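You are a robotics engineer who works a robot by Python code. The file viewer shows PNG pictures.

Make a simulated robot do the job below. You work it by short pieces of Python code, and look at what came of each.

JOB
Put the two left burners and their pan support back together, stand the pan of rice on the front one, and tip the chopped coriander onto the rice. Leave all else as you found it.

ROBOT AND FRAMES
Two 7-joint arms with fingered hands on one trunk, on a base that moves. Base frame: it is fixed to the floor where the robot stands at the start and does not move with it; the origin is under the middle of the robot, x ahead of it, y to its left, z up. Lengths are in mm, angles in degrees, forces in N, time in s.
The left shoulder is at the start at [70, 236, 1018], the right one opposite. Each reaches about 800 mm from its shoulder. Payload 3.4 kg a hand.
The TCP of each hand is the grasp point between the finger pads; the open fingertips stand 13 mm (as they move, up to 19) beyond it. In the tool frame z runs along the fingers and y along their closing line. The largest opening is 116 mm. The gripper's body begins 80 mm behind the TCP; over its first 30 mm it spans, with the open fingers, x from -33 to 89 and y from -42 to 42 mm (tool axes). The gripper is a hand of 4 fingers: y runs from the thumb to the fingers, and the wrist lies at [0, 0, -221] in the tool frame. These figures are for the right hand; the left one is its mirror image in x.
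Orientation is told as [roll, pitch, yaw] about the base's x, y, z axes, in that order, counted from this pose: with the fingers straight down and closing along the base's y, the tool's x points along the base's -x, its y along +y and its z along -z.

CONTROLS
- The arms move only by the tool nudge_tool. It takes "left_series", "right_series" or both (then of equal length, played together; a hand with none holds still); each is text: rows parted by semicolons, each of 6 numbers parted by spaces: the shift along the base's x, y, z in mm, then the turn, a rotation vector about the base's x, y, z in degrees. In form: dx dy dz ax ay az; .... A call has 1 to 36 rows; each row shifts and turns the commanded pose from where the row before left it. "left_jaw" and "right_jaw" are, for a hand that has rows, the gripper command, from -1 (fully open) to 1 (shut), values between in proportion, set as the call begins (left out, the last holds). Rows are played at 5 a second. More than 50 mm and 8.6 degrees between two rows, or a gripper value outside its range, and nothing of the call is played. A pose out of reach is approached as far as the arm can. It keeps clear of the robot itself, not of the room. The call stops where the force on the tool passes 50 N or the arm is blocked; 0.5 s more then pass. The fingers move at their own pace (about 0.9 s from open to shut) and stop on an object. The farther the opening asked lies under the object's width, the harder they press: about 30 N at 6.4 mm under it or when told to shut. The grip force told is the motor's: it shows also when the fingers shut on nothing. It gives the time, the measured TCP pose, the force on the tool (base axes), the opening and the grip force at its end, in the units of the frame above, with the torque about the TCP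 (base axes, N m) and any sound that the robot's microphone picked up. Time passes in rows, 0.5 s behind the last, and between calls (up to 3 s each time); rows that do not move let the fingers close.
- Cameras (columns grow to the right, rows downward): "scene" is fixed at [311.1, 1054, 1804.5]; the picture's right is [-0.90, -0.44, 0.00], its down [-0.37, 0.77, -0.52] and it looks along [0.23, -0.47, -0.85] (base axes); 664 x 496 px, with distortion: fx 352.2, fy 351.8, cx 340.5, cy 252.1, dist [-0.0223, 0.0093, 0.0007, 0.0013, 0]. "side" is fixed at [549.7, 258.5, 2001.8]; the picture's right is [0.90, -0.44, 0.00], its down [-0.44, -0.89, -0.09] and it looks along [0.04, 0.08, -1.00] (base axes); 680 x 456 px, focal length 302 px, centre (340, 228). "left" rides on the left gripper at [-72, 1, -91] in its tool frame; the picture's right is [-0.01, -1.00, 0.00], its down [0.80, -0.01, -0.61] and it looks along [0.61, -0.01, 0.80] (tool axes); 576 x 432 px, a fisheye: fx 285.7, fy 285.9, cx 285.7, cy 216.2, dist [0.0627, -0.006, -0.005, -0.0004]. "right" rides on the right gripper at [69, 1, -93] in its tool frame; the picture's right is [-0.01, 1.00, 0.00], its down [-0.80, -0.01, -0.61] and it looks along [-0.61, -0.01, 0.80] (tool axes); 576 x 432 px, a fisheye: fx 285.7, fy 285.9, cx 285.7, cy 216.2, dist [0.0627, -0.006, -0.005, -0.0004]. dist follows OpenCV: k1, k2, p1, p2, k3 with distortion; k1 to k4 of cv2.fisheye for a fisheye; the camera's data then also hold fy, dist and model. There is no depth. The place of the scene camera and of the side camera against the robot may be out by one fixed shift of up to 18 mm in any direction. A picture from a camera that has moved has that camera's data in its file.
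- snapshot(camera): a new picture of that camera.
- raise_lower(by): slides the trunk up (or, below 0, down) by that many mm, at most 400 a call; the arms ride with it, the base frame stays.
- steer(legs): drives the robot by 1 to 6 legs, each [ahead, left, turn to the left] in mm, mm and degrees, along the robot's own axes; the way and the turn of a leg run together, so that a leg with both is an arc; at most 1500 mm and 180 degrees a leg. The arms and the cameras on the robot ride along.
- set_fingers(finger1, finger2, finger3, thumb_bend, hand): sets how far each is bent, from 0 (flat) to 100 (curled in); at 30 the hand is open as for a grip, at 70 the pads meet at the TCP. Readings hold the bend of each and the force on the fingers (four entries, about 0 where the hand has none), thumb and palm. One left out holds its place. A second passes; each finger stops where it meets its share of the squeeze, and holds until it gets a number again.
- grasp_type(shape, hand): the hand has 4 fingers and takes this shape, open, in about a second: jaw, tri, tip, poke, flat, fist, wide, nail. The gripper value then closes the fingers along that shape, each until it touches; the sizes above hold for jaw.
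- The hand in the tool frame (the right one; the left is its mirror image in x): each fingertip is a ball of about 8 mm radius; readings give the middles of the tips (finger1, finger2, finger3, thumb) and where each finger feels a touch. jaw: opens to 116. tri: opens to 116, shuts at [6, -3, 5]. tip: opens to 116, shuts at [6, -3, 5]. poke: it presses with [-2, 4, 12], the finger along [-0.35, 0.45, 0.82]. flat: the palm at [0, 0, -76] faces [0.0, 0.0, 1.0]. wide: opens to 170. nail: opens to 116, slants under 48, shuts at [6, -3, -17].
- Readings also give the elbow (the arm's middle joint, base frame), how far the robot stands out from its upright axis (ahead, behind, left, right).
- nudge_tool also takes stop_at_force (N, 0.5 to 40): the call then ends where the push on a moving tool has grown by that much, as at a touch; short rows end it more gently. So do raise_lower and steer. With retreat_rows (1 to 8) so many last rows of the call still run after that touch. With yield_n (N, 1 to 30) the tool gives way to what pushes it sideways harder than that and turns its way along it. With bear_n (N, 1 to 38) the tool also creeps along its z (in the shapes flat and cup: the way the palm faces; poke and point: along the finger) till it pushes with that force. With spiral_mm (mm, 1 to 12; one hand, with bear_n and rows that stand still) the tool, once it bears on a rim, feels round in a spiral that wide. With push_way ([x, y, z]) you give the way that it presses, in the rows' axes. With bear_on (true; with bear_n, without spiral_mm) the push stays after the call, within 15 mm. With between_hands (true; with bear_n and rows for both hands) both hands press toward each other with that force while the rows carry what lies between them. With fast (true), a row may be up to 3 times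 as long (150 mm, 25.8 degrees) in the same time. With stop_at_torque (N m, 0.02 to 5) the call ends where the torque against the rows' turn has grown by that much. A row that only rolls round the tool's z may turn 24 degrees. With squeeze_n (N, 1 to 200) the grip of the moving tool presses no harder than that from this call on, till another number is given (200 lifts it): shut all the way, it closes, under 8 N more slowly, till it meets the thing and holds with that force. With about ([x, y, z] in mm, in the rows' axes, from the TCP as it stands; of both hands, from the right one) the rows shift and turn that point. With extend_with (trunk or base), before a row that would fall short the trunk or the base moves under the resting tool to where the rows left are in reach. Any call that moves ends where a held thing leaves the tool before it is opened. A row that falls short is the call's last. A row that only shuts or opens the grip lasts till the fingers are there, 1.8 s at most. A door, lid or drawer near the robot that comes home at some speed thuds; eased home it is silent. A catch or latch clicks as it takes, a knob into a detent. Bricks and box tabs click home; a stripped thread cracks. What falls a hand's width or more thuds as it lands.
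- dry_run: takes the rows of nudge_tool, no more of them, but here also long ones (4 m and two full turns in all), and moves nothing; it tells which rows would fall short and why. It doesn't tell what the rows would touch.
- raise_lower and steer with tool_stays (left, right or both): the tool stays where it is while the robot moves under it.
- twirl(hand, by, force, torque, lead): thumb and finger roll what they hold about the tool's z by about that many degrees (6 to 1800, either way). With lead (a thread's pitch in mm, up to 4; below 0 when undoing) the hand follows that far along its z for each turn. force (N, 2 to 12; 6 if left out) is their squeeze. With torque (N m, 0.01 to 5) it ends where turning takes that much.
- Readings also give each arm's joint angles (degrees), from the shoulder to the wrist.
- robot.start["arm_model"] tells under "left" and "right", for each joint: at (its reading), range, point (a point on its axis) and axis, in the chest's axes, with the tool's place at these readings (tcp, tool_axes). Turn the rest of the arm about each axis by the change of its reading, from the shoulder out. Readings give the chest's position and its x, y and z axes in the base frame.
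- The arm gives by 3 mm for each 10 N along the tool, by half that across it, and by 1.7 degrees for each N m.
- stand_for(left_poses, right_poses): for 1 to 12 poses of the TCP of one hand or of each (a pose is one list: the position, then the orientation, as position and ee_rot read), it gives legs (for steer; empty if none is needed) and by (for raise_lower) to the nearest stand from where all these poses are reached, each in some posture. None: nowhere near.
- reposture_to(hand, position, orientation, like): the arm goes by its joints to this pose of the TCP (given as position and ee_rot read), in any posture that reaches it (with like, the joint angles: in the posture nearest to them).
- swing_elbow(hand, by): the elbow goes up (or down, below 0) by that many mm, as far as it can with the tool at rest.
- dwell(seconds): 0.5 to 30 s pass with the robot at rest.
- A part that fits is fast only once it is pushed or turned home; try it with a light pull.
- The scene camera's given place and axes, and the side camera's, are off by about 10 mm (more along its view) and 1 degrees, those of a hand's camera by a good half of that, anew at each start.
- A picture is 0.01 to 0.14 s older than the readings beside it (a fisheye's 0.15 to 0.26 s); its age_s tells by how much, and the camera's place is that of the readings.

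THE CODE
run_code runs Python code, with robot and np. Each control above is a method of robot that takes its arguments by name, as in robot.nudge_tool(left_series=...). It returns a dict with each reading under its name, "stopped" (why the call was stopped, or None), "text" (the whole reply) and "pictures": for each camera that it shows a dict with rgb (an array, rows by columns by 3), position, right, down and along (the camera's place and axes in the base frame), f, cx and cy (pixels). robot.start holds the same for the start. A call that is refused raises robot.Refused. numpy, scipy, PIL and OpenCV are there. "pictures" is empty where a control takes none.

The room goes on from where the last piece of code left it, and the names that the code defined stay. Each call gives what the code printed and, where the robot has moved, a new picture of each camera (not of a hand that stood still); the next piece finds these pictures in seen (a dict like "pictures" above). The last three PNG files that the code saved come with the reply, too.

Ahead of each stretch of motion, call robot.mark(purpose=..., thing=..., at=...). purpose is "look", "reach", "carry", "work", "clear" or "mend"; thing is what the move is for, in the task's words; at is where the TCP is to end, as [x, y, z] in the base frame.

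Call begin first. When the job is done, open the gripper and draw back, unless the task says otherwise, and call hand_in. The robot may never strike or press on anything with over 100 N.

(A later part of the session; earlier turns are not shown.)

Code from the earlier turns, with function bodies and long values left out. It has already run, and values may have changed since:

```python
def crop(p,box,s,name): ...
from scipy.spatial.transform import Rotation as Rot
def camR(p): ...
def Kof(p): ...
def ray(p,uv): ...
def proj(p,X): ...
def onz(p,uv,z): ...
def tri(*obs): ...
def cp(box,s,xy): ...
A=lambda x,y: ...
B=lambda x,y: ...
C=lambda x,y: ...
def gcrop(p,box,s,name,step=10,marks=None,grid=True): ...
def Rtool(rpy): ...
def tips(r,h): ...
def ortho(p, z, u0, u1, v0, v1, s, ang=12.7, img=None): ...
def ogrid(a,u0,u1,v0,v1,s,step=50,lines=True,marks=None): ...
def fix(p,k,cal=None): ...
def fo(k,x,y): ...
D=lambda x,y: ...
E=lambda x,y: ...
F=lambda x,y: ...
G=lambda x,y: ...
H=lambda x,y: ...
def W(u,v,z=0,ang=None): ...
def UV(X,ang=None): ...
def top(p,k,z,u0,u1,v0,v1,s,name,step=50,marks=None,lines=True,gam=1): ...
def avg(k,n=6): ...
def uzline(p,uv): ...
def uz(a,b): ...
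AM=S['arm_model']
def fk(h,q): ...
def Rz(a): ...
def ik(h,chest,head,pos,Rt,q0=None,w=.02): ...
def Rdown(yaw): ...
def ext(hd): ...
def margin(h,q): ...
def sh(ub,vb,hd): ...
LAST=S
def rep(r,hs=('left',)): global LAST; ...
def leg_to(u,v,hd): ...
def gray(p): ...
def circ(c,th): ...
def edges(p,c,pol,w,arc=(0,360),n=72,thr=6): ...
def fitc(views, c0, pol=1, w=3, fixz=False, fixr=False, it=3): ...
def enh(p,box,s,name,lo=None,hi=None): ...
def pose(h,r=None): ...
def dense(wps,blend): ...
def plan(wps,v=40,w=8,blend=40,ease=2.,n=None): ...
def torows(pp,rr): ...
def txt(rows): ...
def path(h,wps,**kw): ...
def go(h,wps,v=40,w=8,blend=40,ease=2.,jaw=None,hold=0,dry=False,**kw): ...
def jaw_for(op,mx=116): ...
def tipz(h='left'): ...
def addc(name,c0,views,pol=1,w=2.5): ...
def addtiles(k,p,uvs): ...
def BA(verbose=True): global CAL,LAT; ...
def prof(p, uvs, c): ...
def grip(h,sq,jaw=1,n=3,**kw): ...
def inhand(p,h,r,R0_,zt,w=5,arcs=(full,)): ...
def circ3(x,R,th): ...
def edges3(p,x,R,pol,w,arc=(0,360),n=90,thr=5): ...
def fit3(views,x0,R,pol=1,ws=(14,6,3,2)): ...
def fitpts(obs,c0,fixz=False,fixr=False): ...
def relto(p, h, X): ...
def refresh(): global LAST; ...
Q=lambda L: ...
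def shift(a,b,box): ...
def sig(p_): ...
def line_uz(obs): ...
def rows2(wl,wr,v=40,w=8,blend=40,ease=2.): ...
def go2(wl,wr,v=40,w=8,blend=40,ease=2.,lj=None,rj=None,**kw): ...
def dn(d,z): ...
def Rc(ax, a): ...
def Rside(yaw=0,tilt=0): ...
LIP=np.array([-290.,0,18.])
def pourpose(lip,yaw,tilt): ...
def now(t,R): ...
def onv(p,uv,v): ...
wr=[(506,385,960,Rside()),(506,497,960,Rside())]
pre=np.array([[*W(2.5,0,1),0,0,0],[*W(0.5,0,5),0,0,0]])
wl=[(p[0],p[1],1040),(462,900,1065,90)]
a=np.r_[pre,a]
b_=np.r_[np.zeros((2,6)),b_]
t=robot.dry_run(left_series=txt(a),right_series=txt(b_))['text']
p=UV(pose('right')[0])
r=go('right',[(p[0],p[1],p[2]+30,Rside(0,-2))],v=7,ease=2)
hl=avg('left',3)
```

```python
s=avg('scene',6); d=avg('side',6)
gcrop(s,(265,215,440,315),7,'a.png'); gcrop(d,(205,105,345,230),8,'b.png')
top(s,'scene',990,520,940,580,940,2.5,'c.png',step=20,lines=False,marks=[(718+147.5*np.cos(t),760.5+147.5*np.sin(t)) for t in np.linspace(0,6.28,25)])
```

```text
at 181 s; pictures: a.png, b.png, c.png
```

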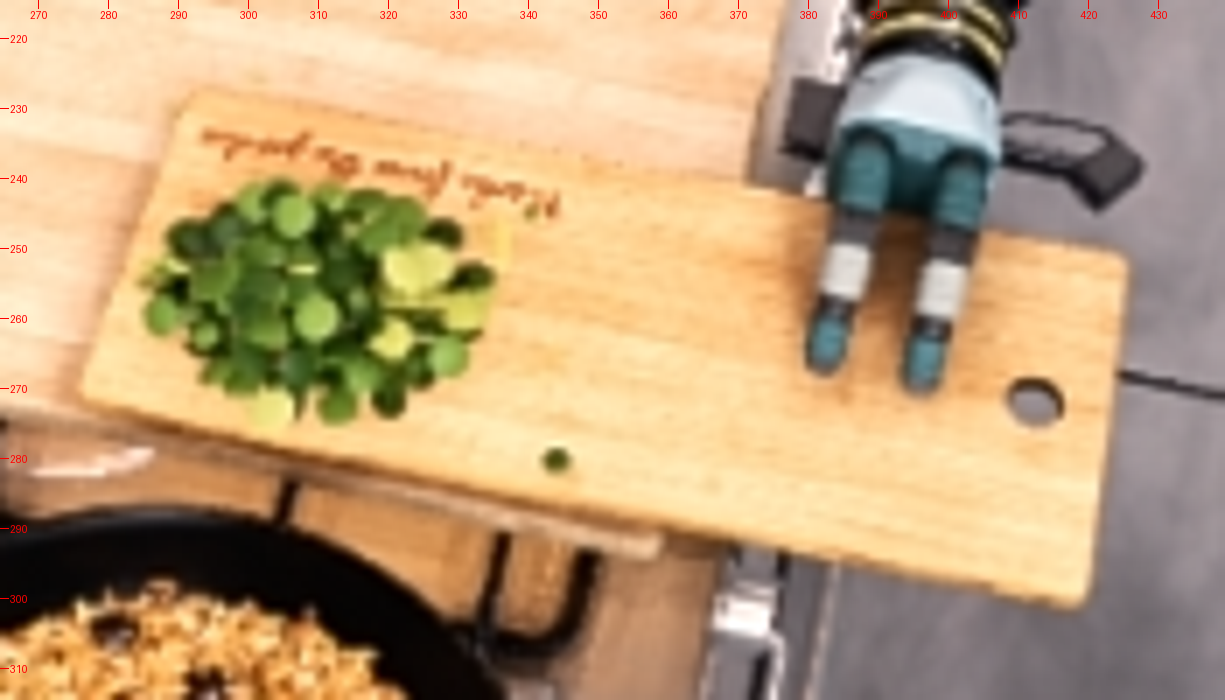

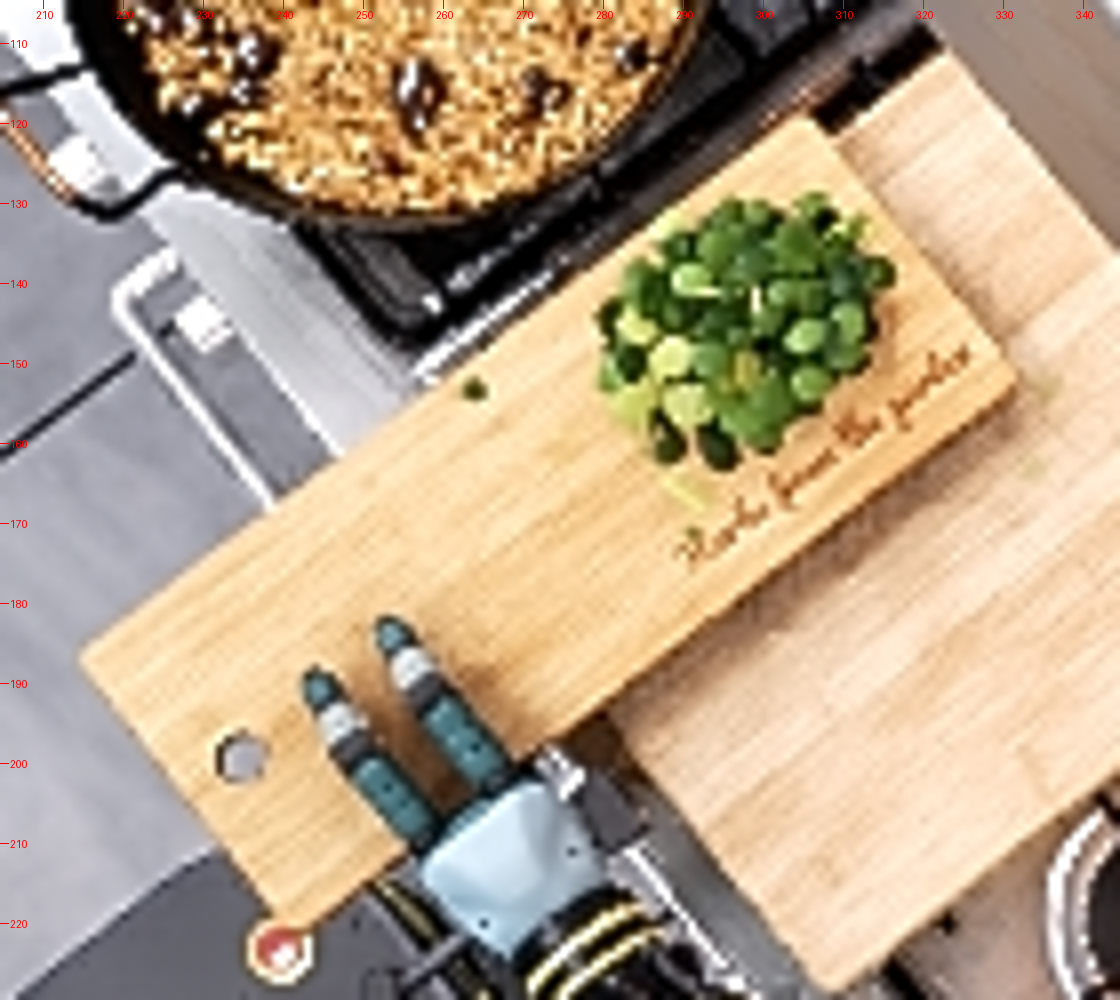

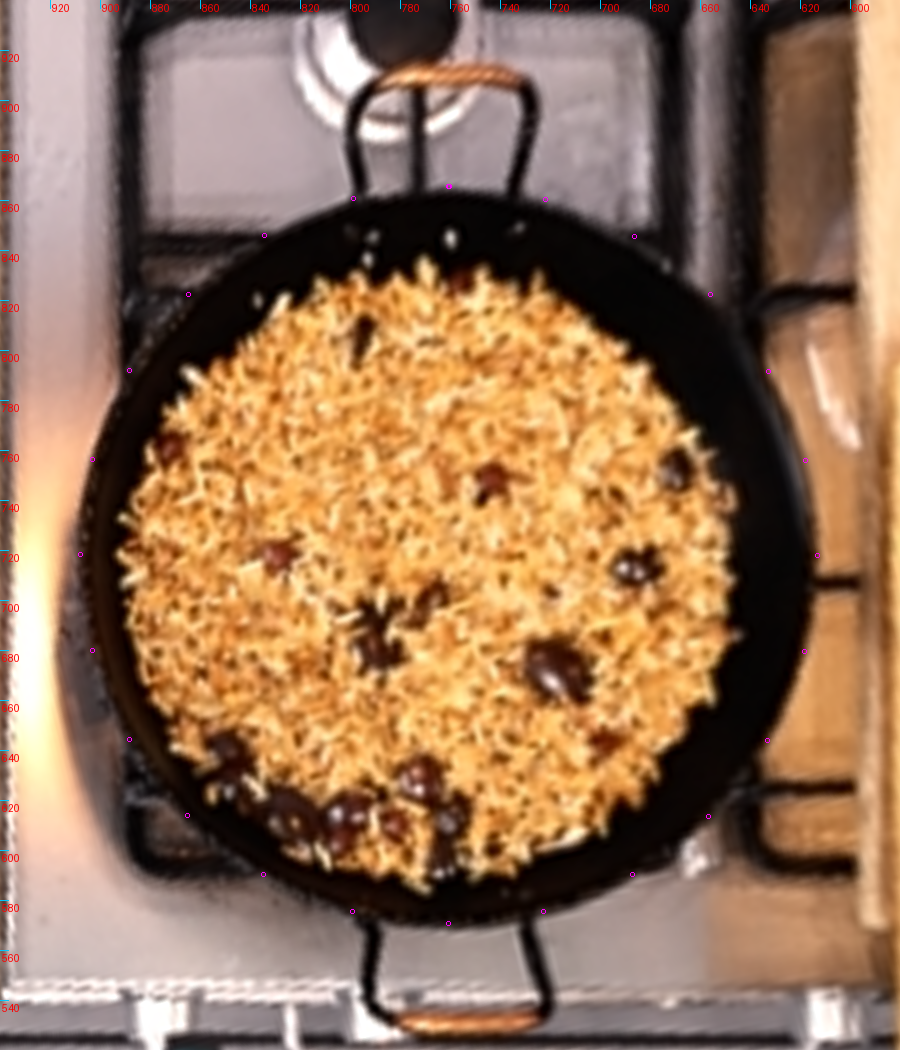

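```python
ps=fix(s,'scene'); pd=fix(d,'side')
bs=(265,215,440,315); bd=(205,105,345,230)
pairs={'farR':((188,86),(1022,376)),'farL':((75,394),(803,112)),'nearL':((1087,609),(76,657)),'nearR':((1133,256),(292,936)),'hole':((1035,402),(241,757))}
pt,Rt=pose('right'); C={}
for k,(x,y) in pairs.items():
    X,e=tri((ps,cp(bs,7,x)),(pd,cp(bd,8,y))); C[k]=Rt.T@(X-pt); print(k,UV(X),e,C[k].round(1))
print(LIP)
```

```text
farR [800.9 428.9 982.1] [0.6 0.6] [-294.7  -16.4  -68. ]
farL [798.8 578.4 984.4] [0. 0.] [-292.4  -14.4   81.5]
nearL [413.8 578.4 992.1] [0.1 0.1] [92.2  5.5 80.9]
nearR [414.7 426.8 996.1] [0.2 0.2] [ 91.    9.7 -70.7]
hole [443.2 500.2 995.3] [0.1 0.1] [62.6  7.9  2.7]
[-290.    0.   18.]
at 181 s; pictures: none, as the robot has not moved
```

```python
LIP=np.array([-293.5,-15.4,6.5])
def pp_(lip,yaw,tilt):
    x,R=pourpose(lip,yaw,tilt); return (x[0],x[1],x[2],R)
p=UV(pose('right')[0]); PG=(505.7,496.6,958.5)
wp=[(p[0],p[1]+4,1030,Rside(0,-3.4)), pp_((770,650,1042),11,-3.4), pp_((712,757,1040),22,-3.4), pp_((703,755,1022),22,7)]
for w_ in wp: print(np.round(w_[:3]))
go('right',wp,v=18,w=2.2,blend=30,ease=3,dry=True)
rows=path('right',wp,v=18,w=2.2,blend=30,ease=3)
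P,R=pose('right')
for row in rows:
    P=P+row[:3]; R=Rot.from_rotvec(np.radians(row[3:])).as_matrix()@R
    print(UV(P).round(0),UV(P+R@C['farL']).round(0),UV(P+R@C['nearL']).round(0))
```

```text
[ 506.  501. 1030.]
[ 483.  588. 1040.]
[ 442.  641. 1038.]
[ 437.  641. 1073.]
20 every row is in reach
right fingertips at the last pose, as now bent (base frame): [[272.0, 713.0, 1087.0], [303.0, 734.0, 1080.0], [301.0, 733.0, 1062.0], [271.0, 711.0, 1069.0]]
[506. 498. 992.] [799. 579. 988.] [414. 579. 995.]
[ 506.  499. 1001.] [799. 580. 999.] [ 414.  580. 1003.]
[ 506.  501. 1016.] [ 799.  582. 1016.] [ 413.  582. 1017.]
[ 503.  512. 1028.] [ 795.  596. 1031.] [ 410.  592. 1028.]
[ 500.  523. 1032.] [ 789.  618. 1035.] [ 404.  600. 1032.]
[ 496.  540. 1034.] [ 780.  646. 1037.] [ 397.  612. 1034.]
[ 491.  557. 1036.] [ 771.  674. 1039.] [ 389.  626. 1036.]
[ 486.  573. 1038.] [ 762.  701. 1041.] [ 382.  638. 1038.]
[ 480.  587. 1039.] [ 750.  725. 1042.] [ 373.  648. 1039.]
[ 473.  600. 1039.] [ 738.  748. 1042.] [ 364.  657. 1039.]
[ 465.  611. 1039.] [ 724.  770. 1042.] [ 354.  664. 1039.]
[ 457.  621. 1039.] [ 710.  790. 1042.] [ 344.  670. 1039.]
[ 450.  630. 1040.] [ 697.  807. 1043.] [ 336.  674. 1040.]
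[ 445.  636. 1043.] [ 686.  821. 1044.] [ 329.  676. 1044.]
[ 442.  639. 1048.] [ 682.  825. 1037.] [ 326.  680. 1053.]
[ 440.  641. 1055.] [ 680.  826. 1032.] [ 324.  681. 1062.]
[ 439.  641. 1062.] [ 678.  825. 1029.] [ 323.  681. 1073.]
[ 438.  641. 1068.] [ 676.  825. 1026.] [ 323.  681. 1082.]
[ 437.  641. 1072.] [ 674.  824. 1024.] [ 323.  682. 1088.]
[ 437.  641. 1073.] [ 674.  824. 1023.] [ 323.  682. 1090.]
at 181 s; pictures: scene, side
```

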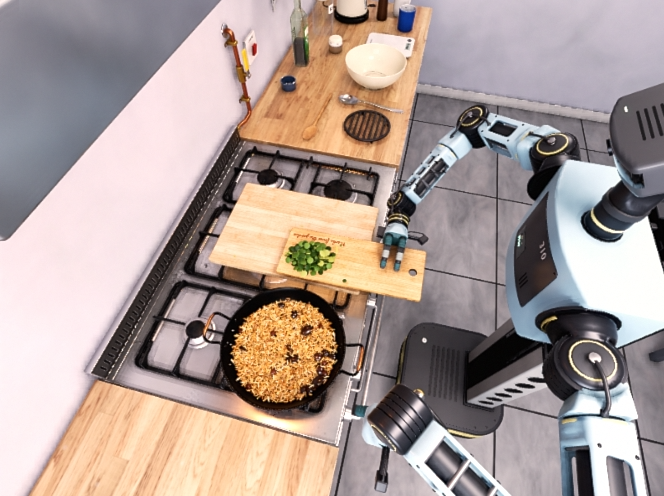

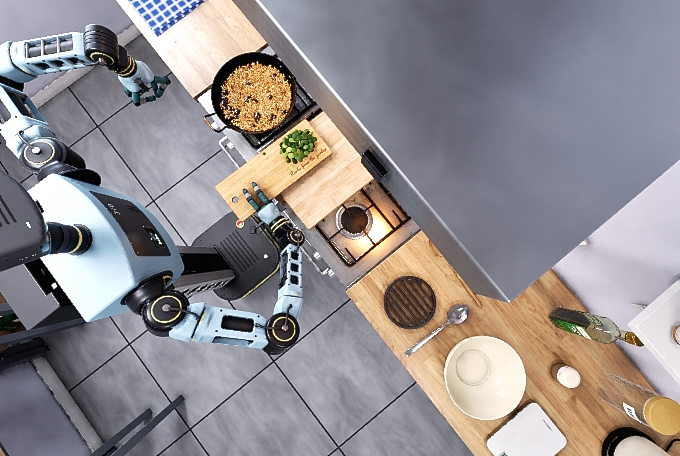

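```python
s=avg('scene',3); d=avg('side',3); ps=fix(s,'scene'); pd=fix(d,'side')
pts=np.array([W(323,682,1090),W(344,670,1039),W(380,540,1090),W(400,705,1230),W(480,745,1320),W(550,770,1365)])
gcrop(s,(330,120,664,496),3,'a.png',step=50,marks=proj(ps,pts)); gcrop(d,(0,0,330,400),3,'b.png',step=50,marks=proj(pd,pts))
for z in (1050,1150,1250):
    print(z,UV(onz(ps,np.array([507.,290.]),z)),UV(onz(pd,np.array([150.,205.]),z)),UV(onz(pd,np.array([178.,255.]),z)))
```

```text
1050 [ 221.1  526.2 1050. ] [ 233.   631.2 1050. ] [ 210.3  449.5 1050. ]
1150 [ 262.2  584.9 1150. ] [ 272.7  578.1 1150. ] [ 252.4  415.8 1150. ]
1250 [ 303.3  643.7 1250. ] [ 312.3  525.1 1250. ] [ 294.4  382.2 1250. ]
at 181 s; pictures: a.png, b.png
```

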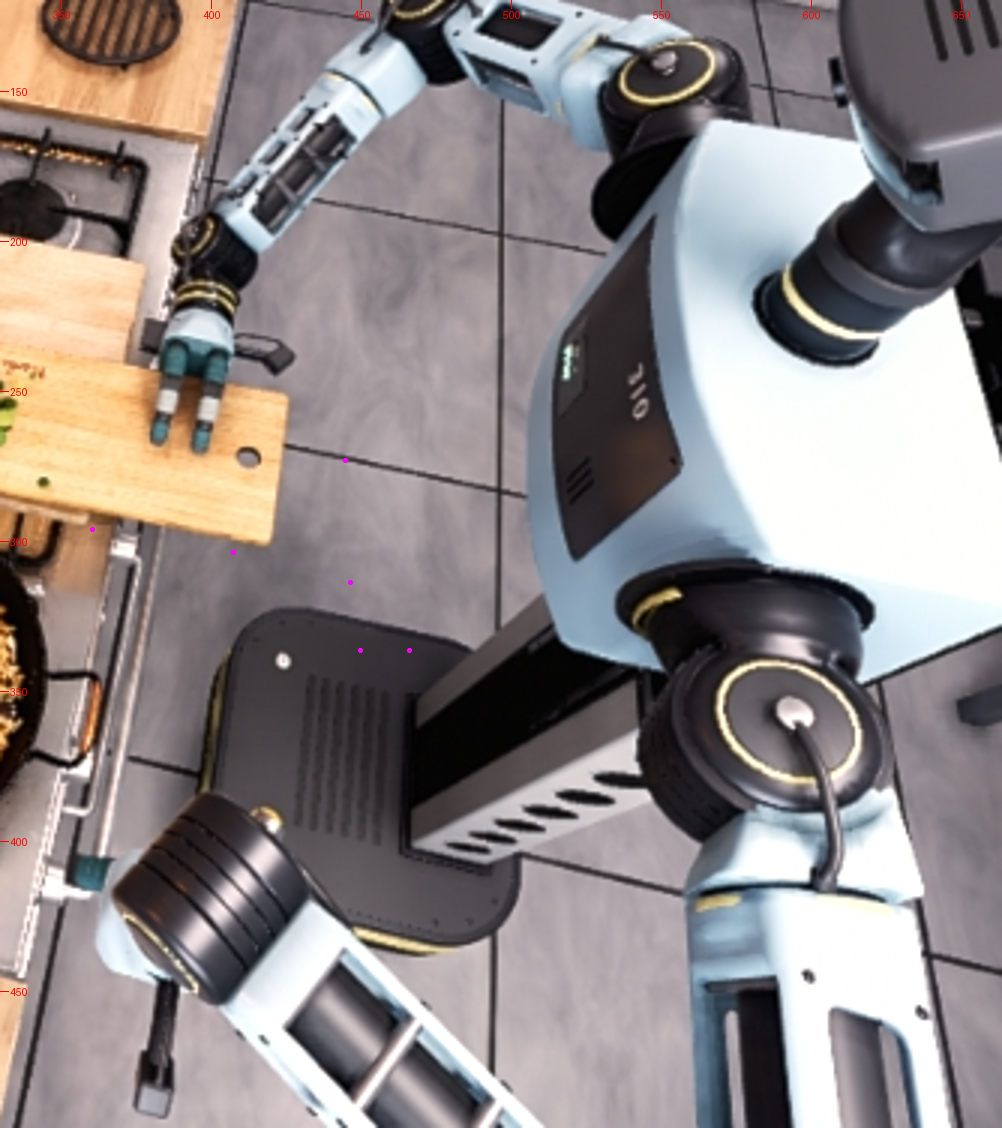

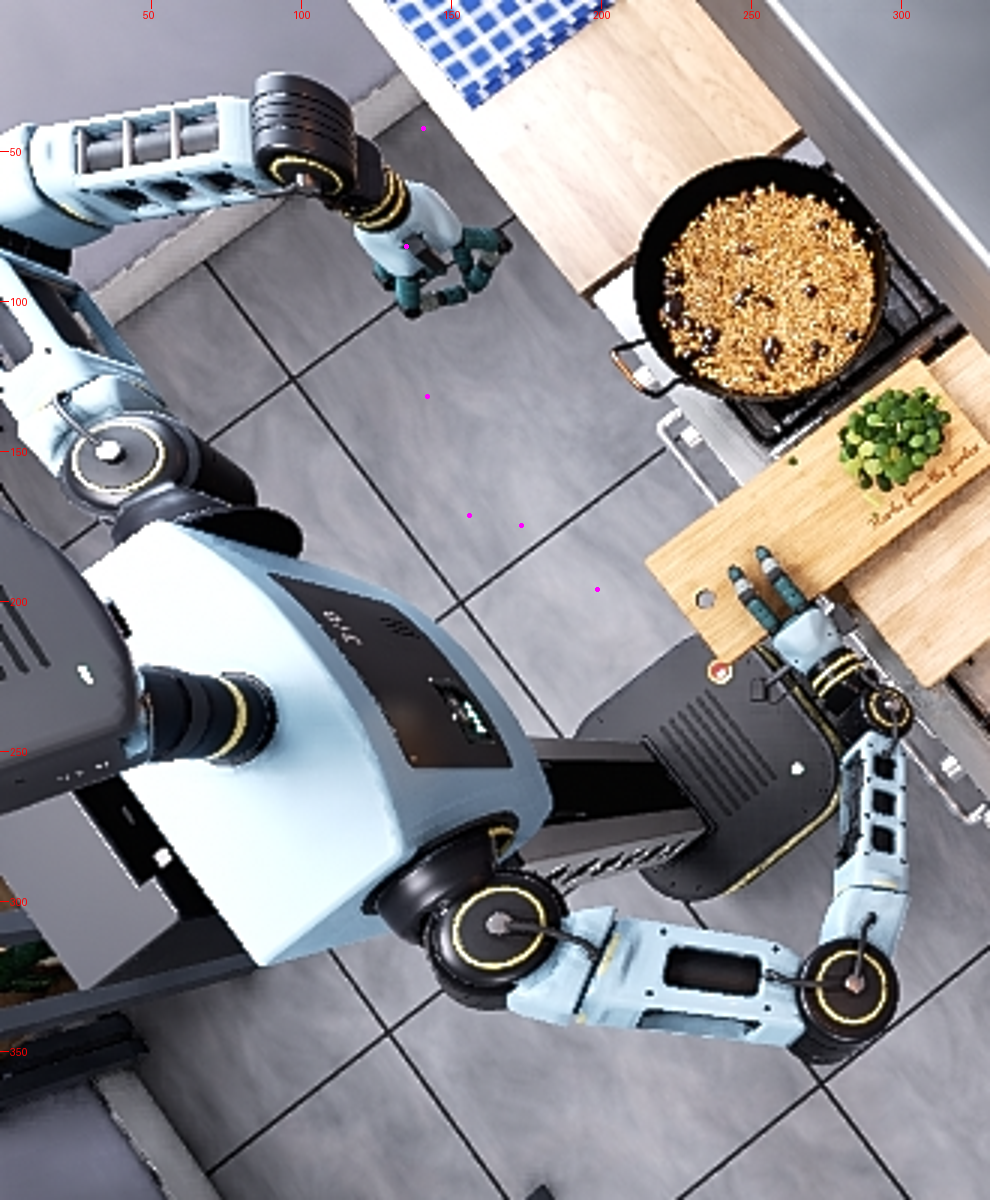

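```python
robot.mark(purpose='carry', thing='board with the chopped coriander', at=W(*wp[-1][:3]).round().tolist())
r=go('right',wp,v=18,w=2.2,blend=30,ease=3)
print(r['right_fingertips'])
s=avg('scene',4); d=avg('side',4)
gcrop(s,(200,250,470,430),4.5,'a.png',step=20); gcrop(d,(130,30,330,220),5,'b.png',step=20)
```

```text
t 185.2 stopped: None | base [5.8, 534.1, 13.0] chest [ 124.4  524.6 1258.1]
  right uvz [ 437.6  639.7 1073.7] rot [90.  7. 22.] F [-0.3  0.5 -3.8] M [-0.19, 0.35, 0.01] open 3.3 grip 29.9 
    q [73.0, 33.2, -104.4, 104.4, 3.8, 39.1, 66.4] elbow [ 424.7  163.3 1179.6] ff [31.5, 25.7, 34.1, 0.0, 26.6, 0.0]
  > right joints allow a turn about the tool's z of: [140.0, -280.0]
[[19.0, 10.8, 4.6], [-18.2, 8.4, 5.0], [-18.6, -8.2, 4.1], [18.6, -6.6, 4.2]]
at 185 s; pictures: scene, right, side, a.png, b.png
```

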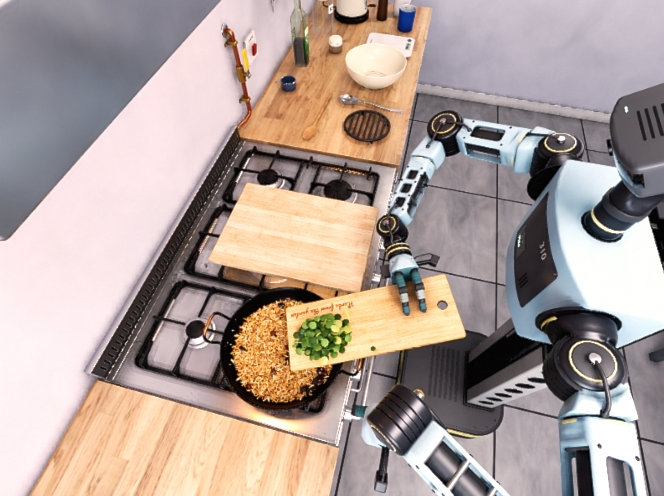

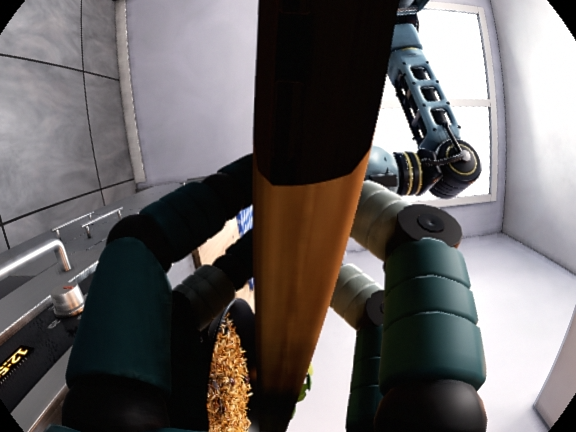

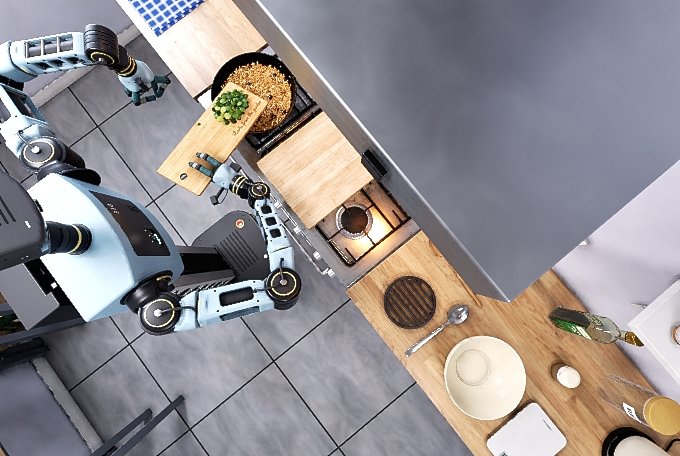

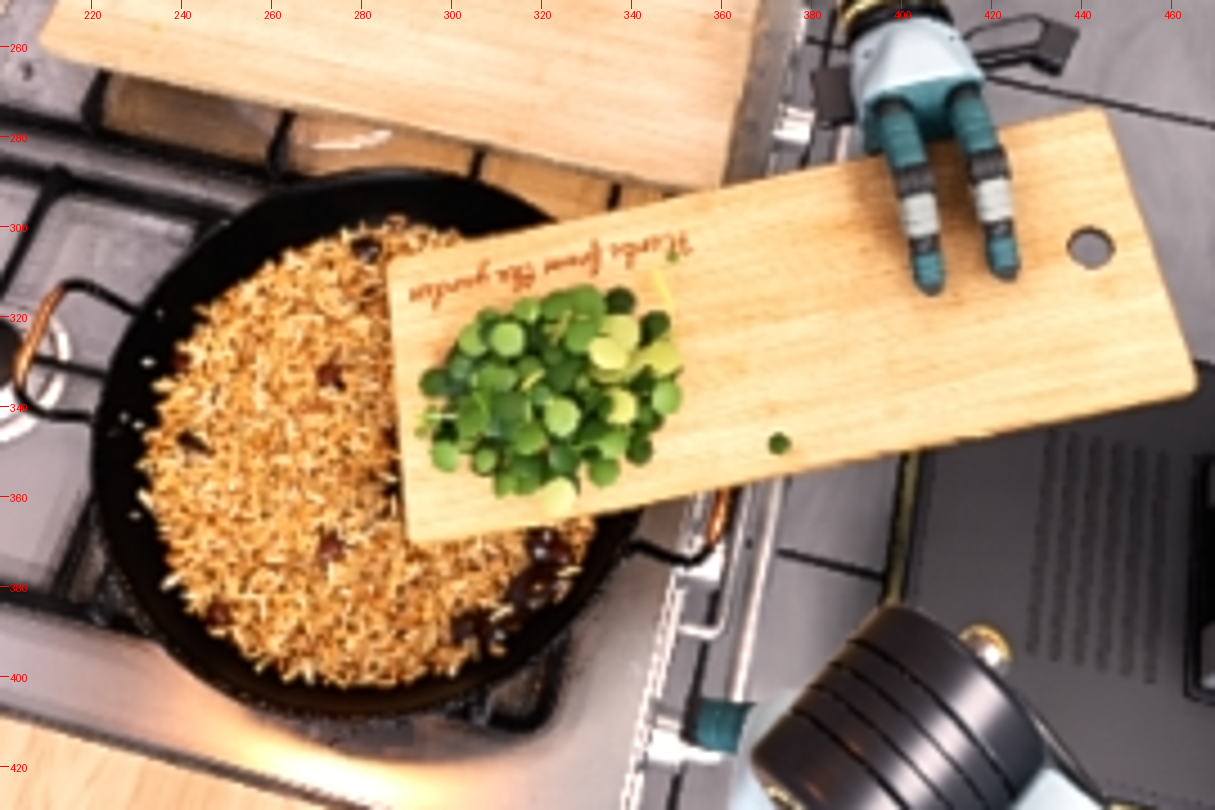

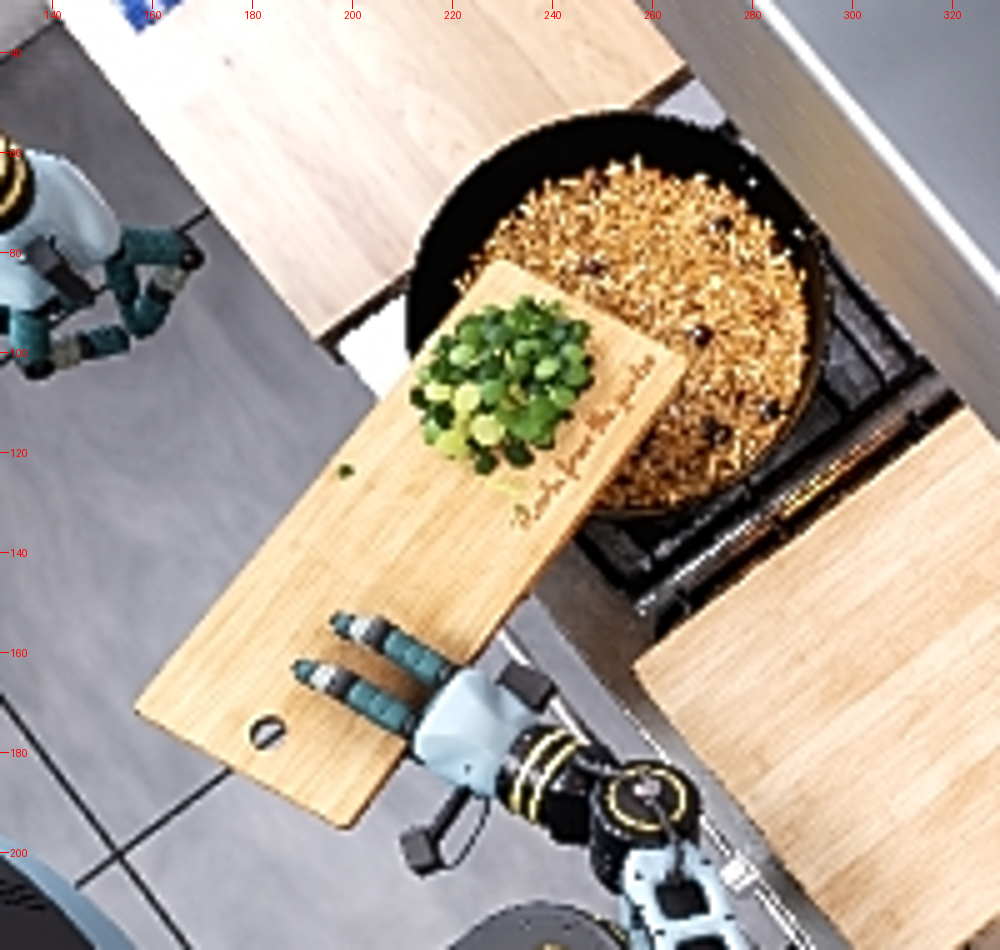

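```python
wp=[pp_((706,750,1008),22,16),pp_((706,748,1000),22,25),pp_((704,747,998),22,33),pp_((700,745,999),22,41),pp_((695,743,1002),22,49)]
go('right',wp,v=14,w=2.2,blend=10,ease=2,dry=True)
robot.mark(purpose='work', thing='chopped coriander', at=W(*wp[-1][:3]).round().tolist())
r=go('right',wp,v=14,w=2.2,blend=10,ease=2)
s=avg('scene',4); d=avg('side',4)
gcrop(s,(180,230,450,440),4.5,'a.png',step=20); gcrop(d,(130,10,330,200),5,'b.png',step=20)
```

```text
21 every row is in reach
right fingertips at the last pose, as now bent (base frame): [[367.0, 769.0, 1255.0], [386.0, 782.0, 1224.0], [375.0, 775.0, 1213.0], [356.0, 761.0, 1243.0]]
t 190.7 stopped: None | base [5.8, 534.1, 13.0] chest [ 124.7  524.8 1257.6]
  right uvz [ 530.5  669.  1233.3] rot [90.2 48.6 22.1] F [ 0.1  0.1 -3.7] M [-0.1, 0.16, 0.01] open 3.4 grip 29.7 
    q [100.3, 23.3, -107.1, 89.6, 21.4, 48.9, 121.3] elbow [ 453.8  205.6 1295. ] ff [29.9, 28.6, 34.6, 0.0, 26.0, 0.0]
  > right joints allow a turn about the tool's z of: [70.0, -340.0]
at 191 s; pictures: scene, right, side, a.png, b.png
```

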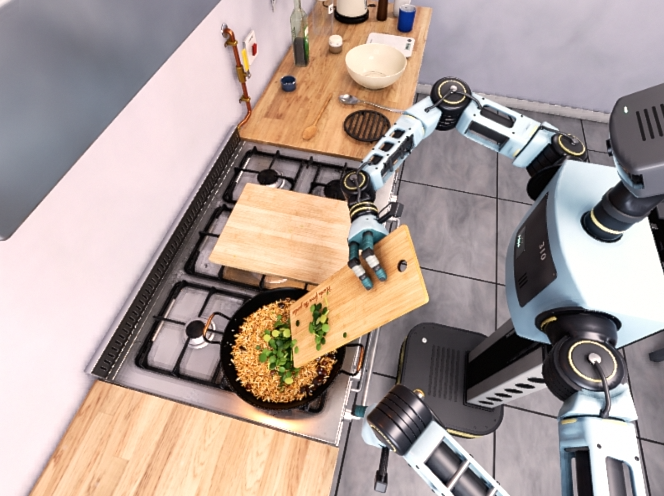

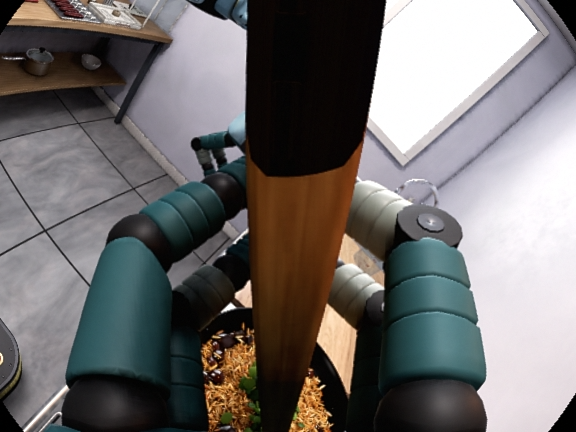

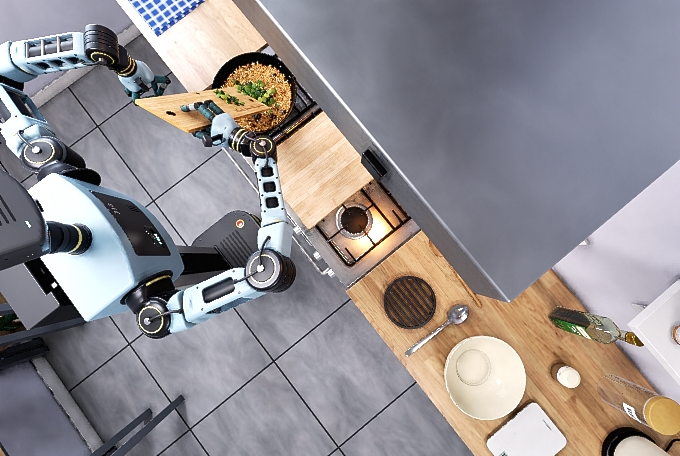

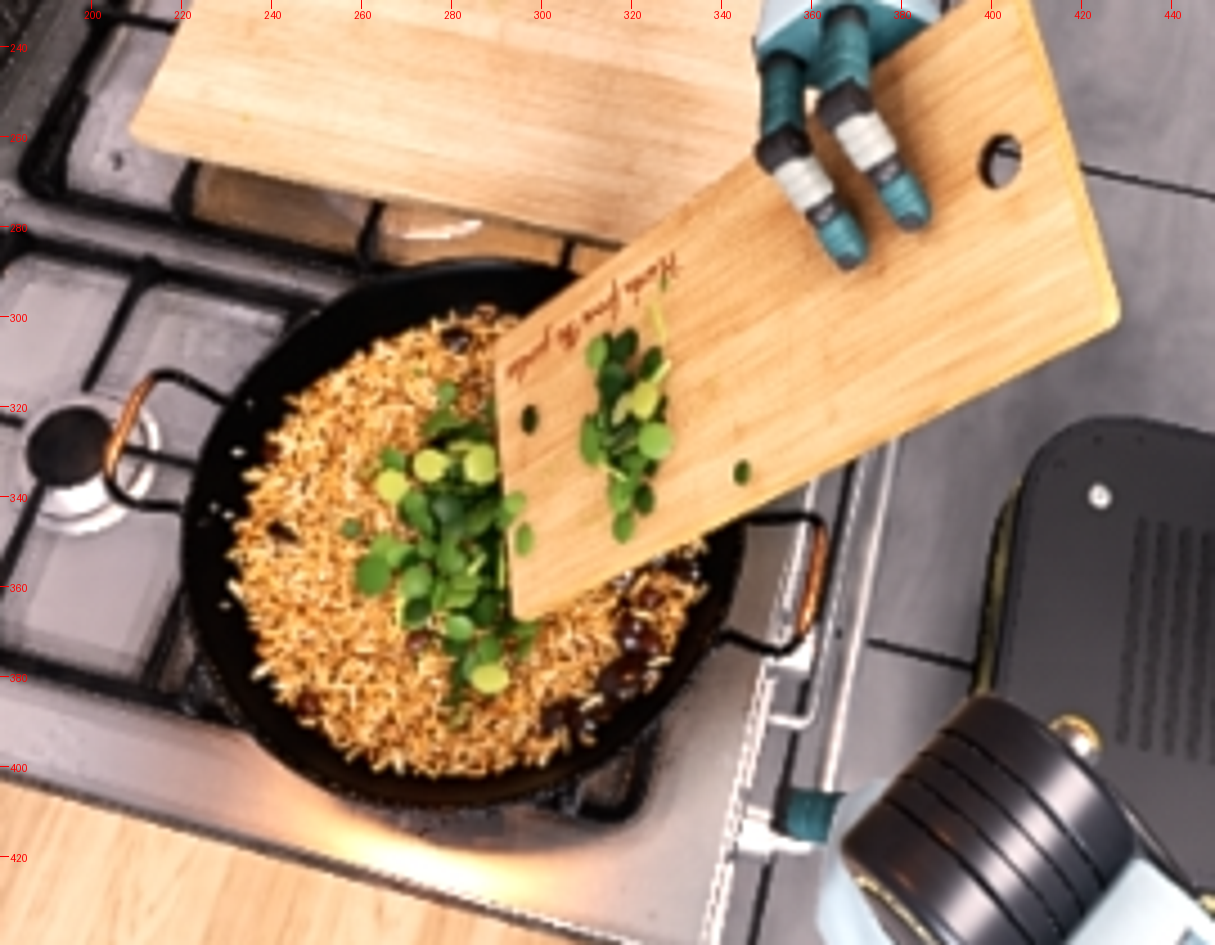

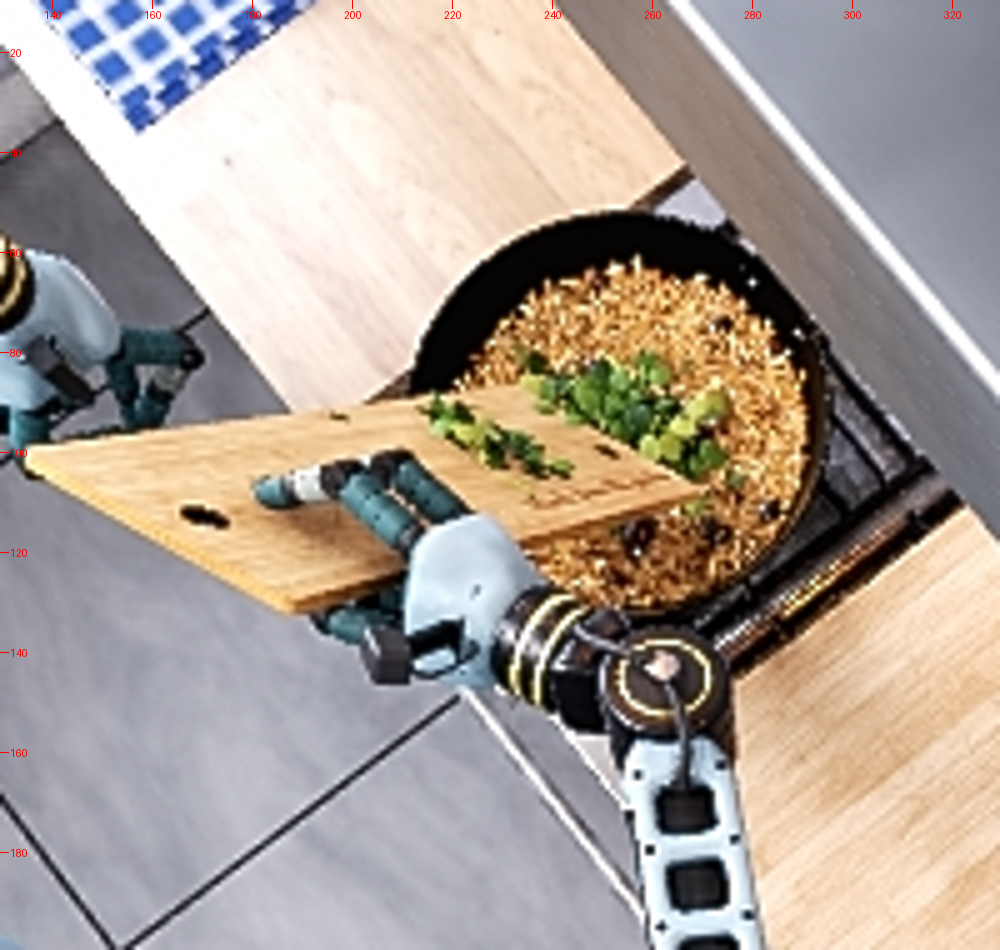

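```python
wp=[pp_((691,741,1002),22,56),pp_((689,740,1002),22,63),pp_((688,740,1002),22,70)]
go('right',wp,v=14,w=2.5,blend=10,ease=2,dry=True)
robot.mark(purpose='work', thing='chopped coriander', at=W(*wp[-1][:3]).round().tolist())
r=go('right',wp,v=14,w=2.5,blend=10,ease=2)
s=avg('scene',4); d=avg('side',4)
gcrop(s,(180,190,450,440),4.2,'a.png',step=20); gcrop(d,(130,0,330,190),5,'b.png',step=20)
```

```text
11 every row is in reach
right fingertips at the last pose, as now bent (base frame): [[445.0, 823.0, 1305.0], [454.0, 829.0, 1268.0], [440.0, 819.0, 1262.0], [431.0, 813.0, 1299.0]]
t 193.5 stopped: None | base [5.8, 534.1, 13.0] chest [ 126.1  524.2 1260. ]
  right uvz [ 609.6  702.6 1283.2] rot [90.  70.  22.2] F [-0.9  1.1 -2.8] M [-0.03, 0.1, 0.01] open 2.6 grip 30.0 
    q [103.6, 5.3, -110.2, 55.7, 25.4, 65.3, 151.6] elbow [ 464.8  294.1 1314.7] ff [28.7, 29.2, 33.2, 0.1, 25.7, 0.0]
  > right joints allow a turn about the tool's z of: [30.0, -350.0]
at 193 s; pictures: scene, right, side, a.png, b.png
```

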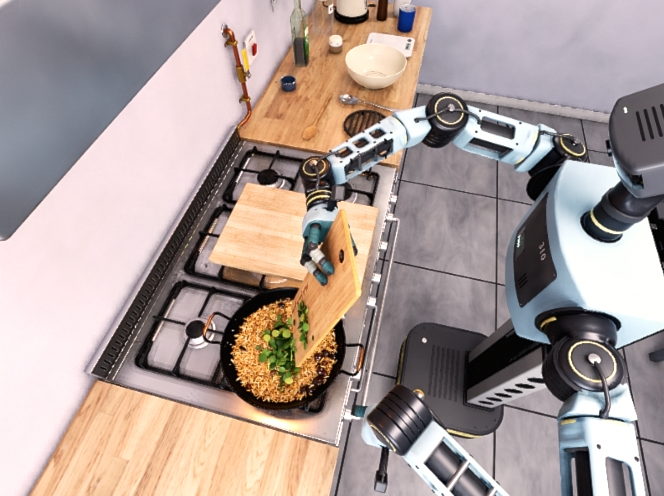

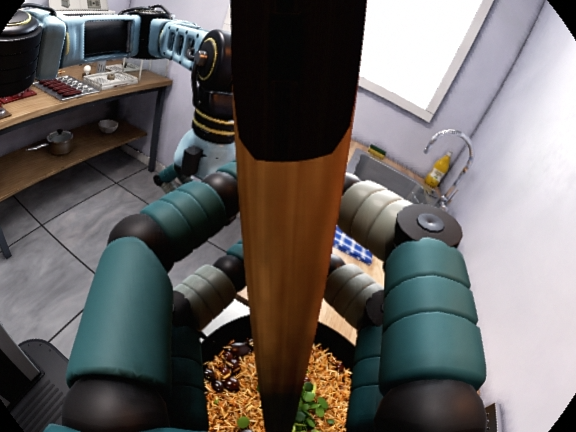

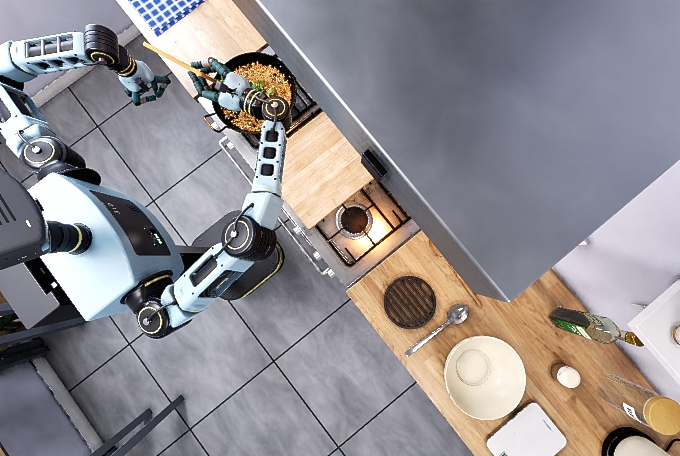

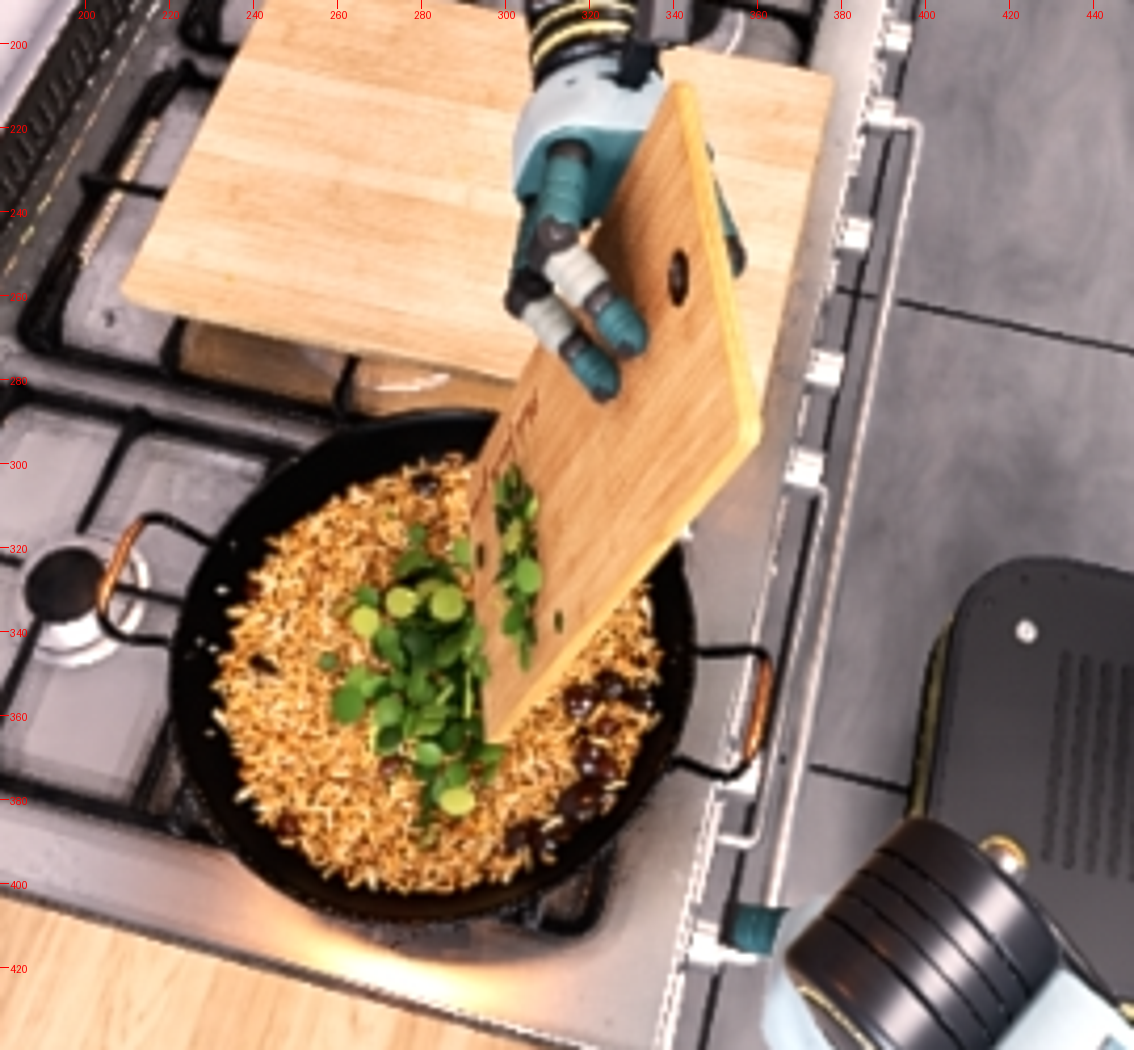

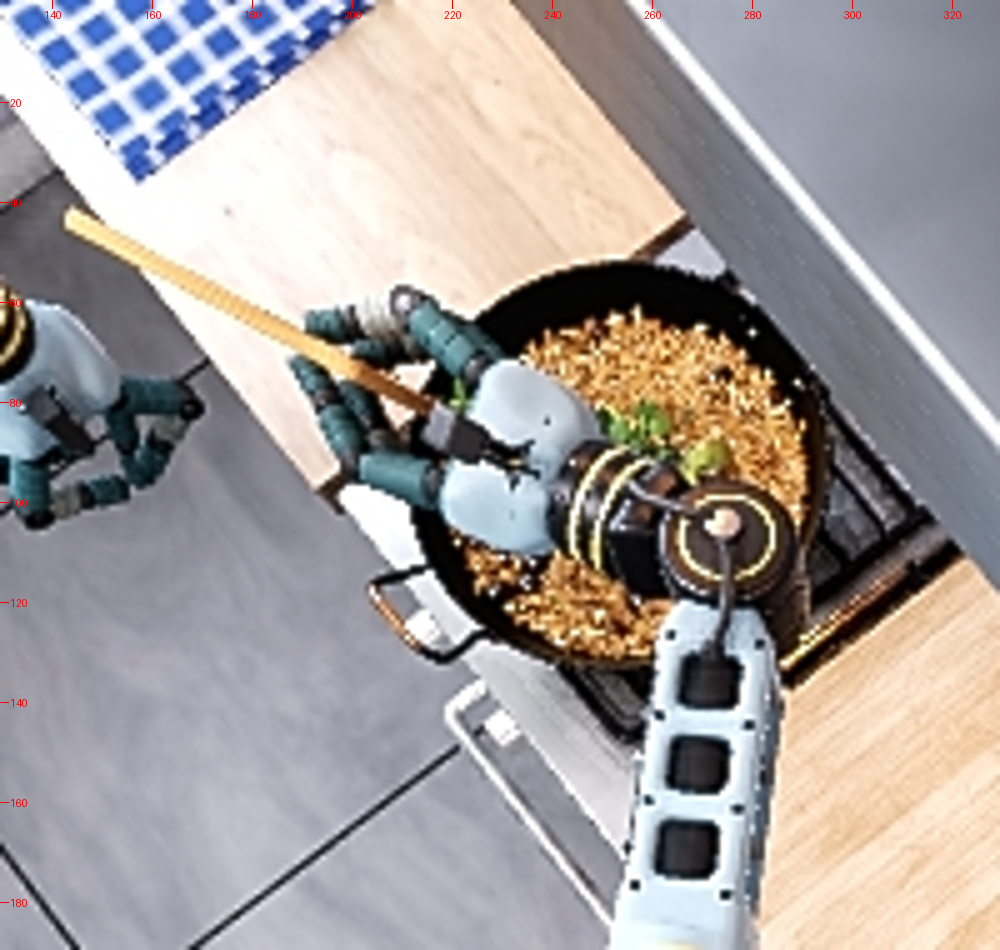

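```python
print(AM['right']['range'])
ch=np.array(LAST['chest position']); hd=LAST['robot x, y, heading'][2]; q0=LAST['right_joint angles']
for yaw in (22,12,5,0):
    for tilt in (80,90,100):
        x,R=pourpose((685,745,1002),yaw,tilt)
        q,e1,e2,_=ik('right',ch,hd,W(*x),R,q0)
        print(yaw,tilt,x.round(0),q.round(0),round(e1,1),round(e2,1))
hl=avg('left',4); gcrop(hl,(400,100,576,400),4,'a.png',step=20)
gcrop(s,(270,280,330,370),11,'b.png',step=10)
```

```text
[[-66.0, 170.0], [-23.0, 147.0], [-147.0, 147.0], [2.0, 144.0], [-164.0, 164.0], [-115.0, 115.0], [-172.0, 172.0]]
22 80 [ 654.  726. 1294.] [  96.  -17. -112.   12.   25.   82.  171.] 3.7 1.6
22 90 [ 702.  745. 1296.] [ 102.  -17. -146.   21.   64.   74.  171.] 24.0 10.6
22 100 [ 749.  764. 1288.] [ 103.  -17. -146.   26.   70.   64.  171.] 44.9 20.3
12 80 [ 651.  731. 1294.] [ 103.   -0. -112.   48.   29.   58.  163.] 0.0 0.0
12 90 [ 701.  742. 1296.] [ 104.  -16. -146.   24.   65.   69.  171.] 9.6 4.3
12 100 [ 751.  752. 1288.] [ 104.  -15. -146.   28.   71.   60.  171.] 30.4 14.1
5 80 [ 650.  735. 1294.] [ 106.    5. -110.   61.   32.   44.  158.] 0.0 0.0
5 90 [ 701.  740. 1296.] [ 107.  -15. -144.   28.   63.   65.  171.] 0.2 0.1
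5 100 [ 751.  744. 1288.] [ 106.  -14. -146.   31.   72.   58.  171.] 20.1 9.6
0 80 [ 649.  738. 1294.] [ 106.    8. -108.   69.   34.   34.  155.] 0.0 0.0
0 90 [ 700.  738. 1296.] [ 104.   -2. -115.   45.   34.   47.  171.] 0.0 0.0
0 100 [ 751.  738. 1288.] [ 107.  -14. -146.   33.   73.   55.  171.] 12.9 6.4
at 193 s; pictures: a.png, b.png
```

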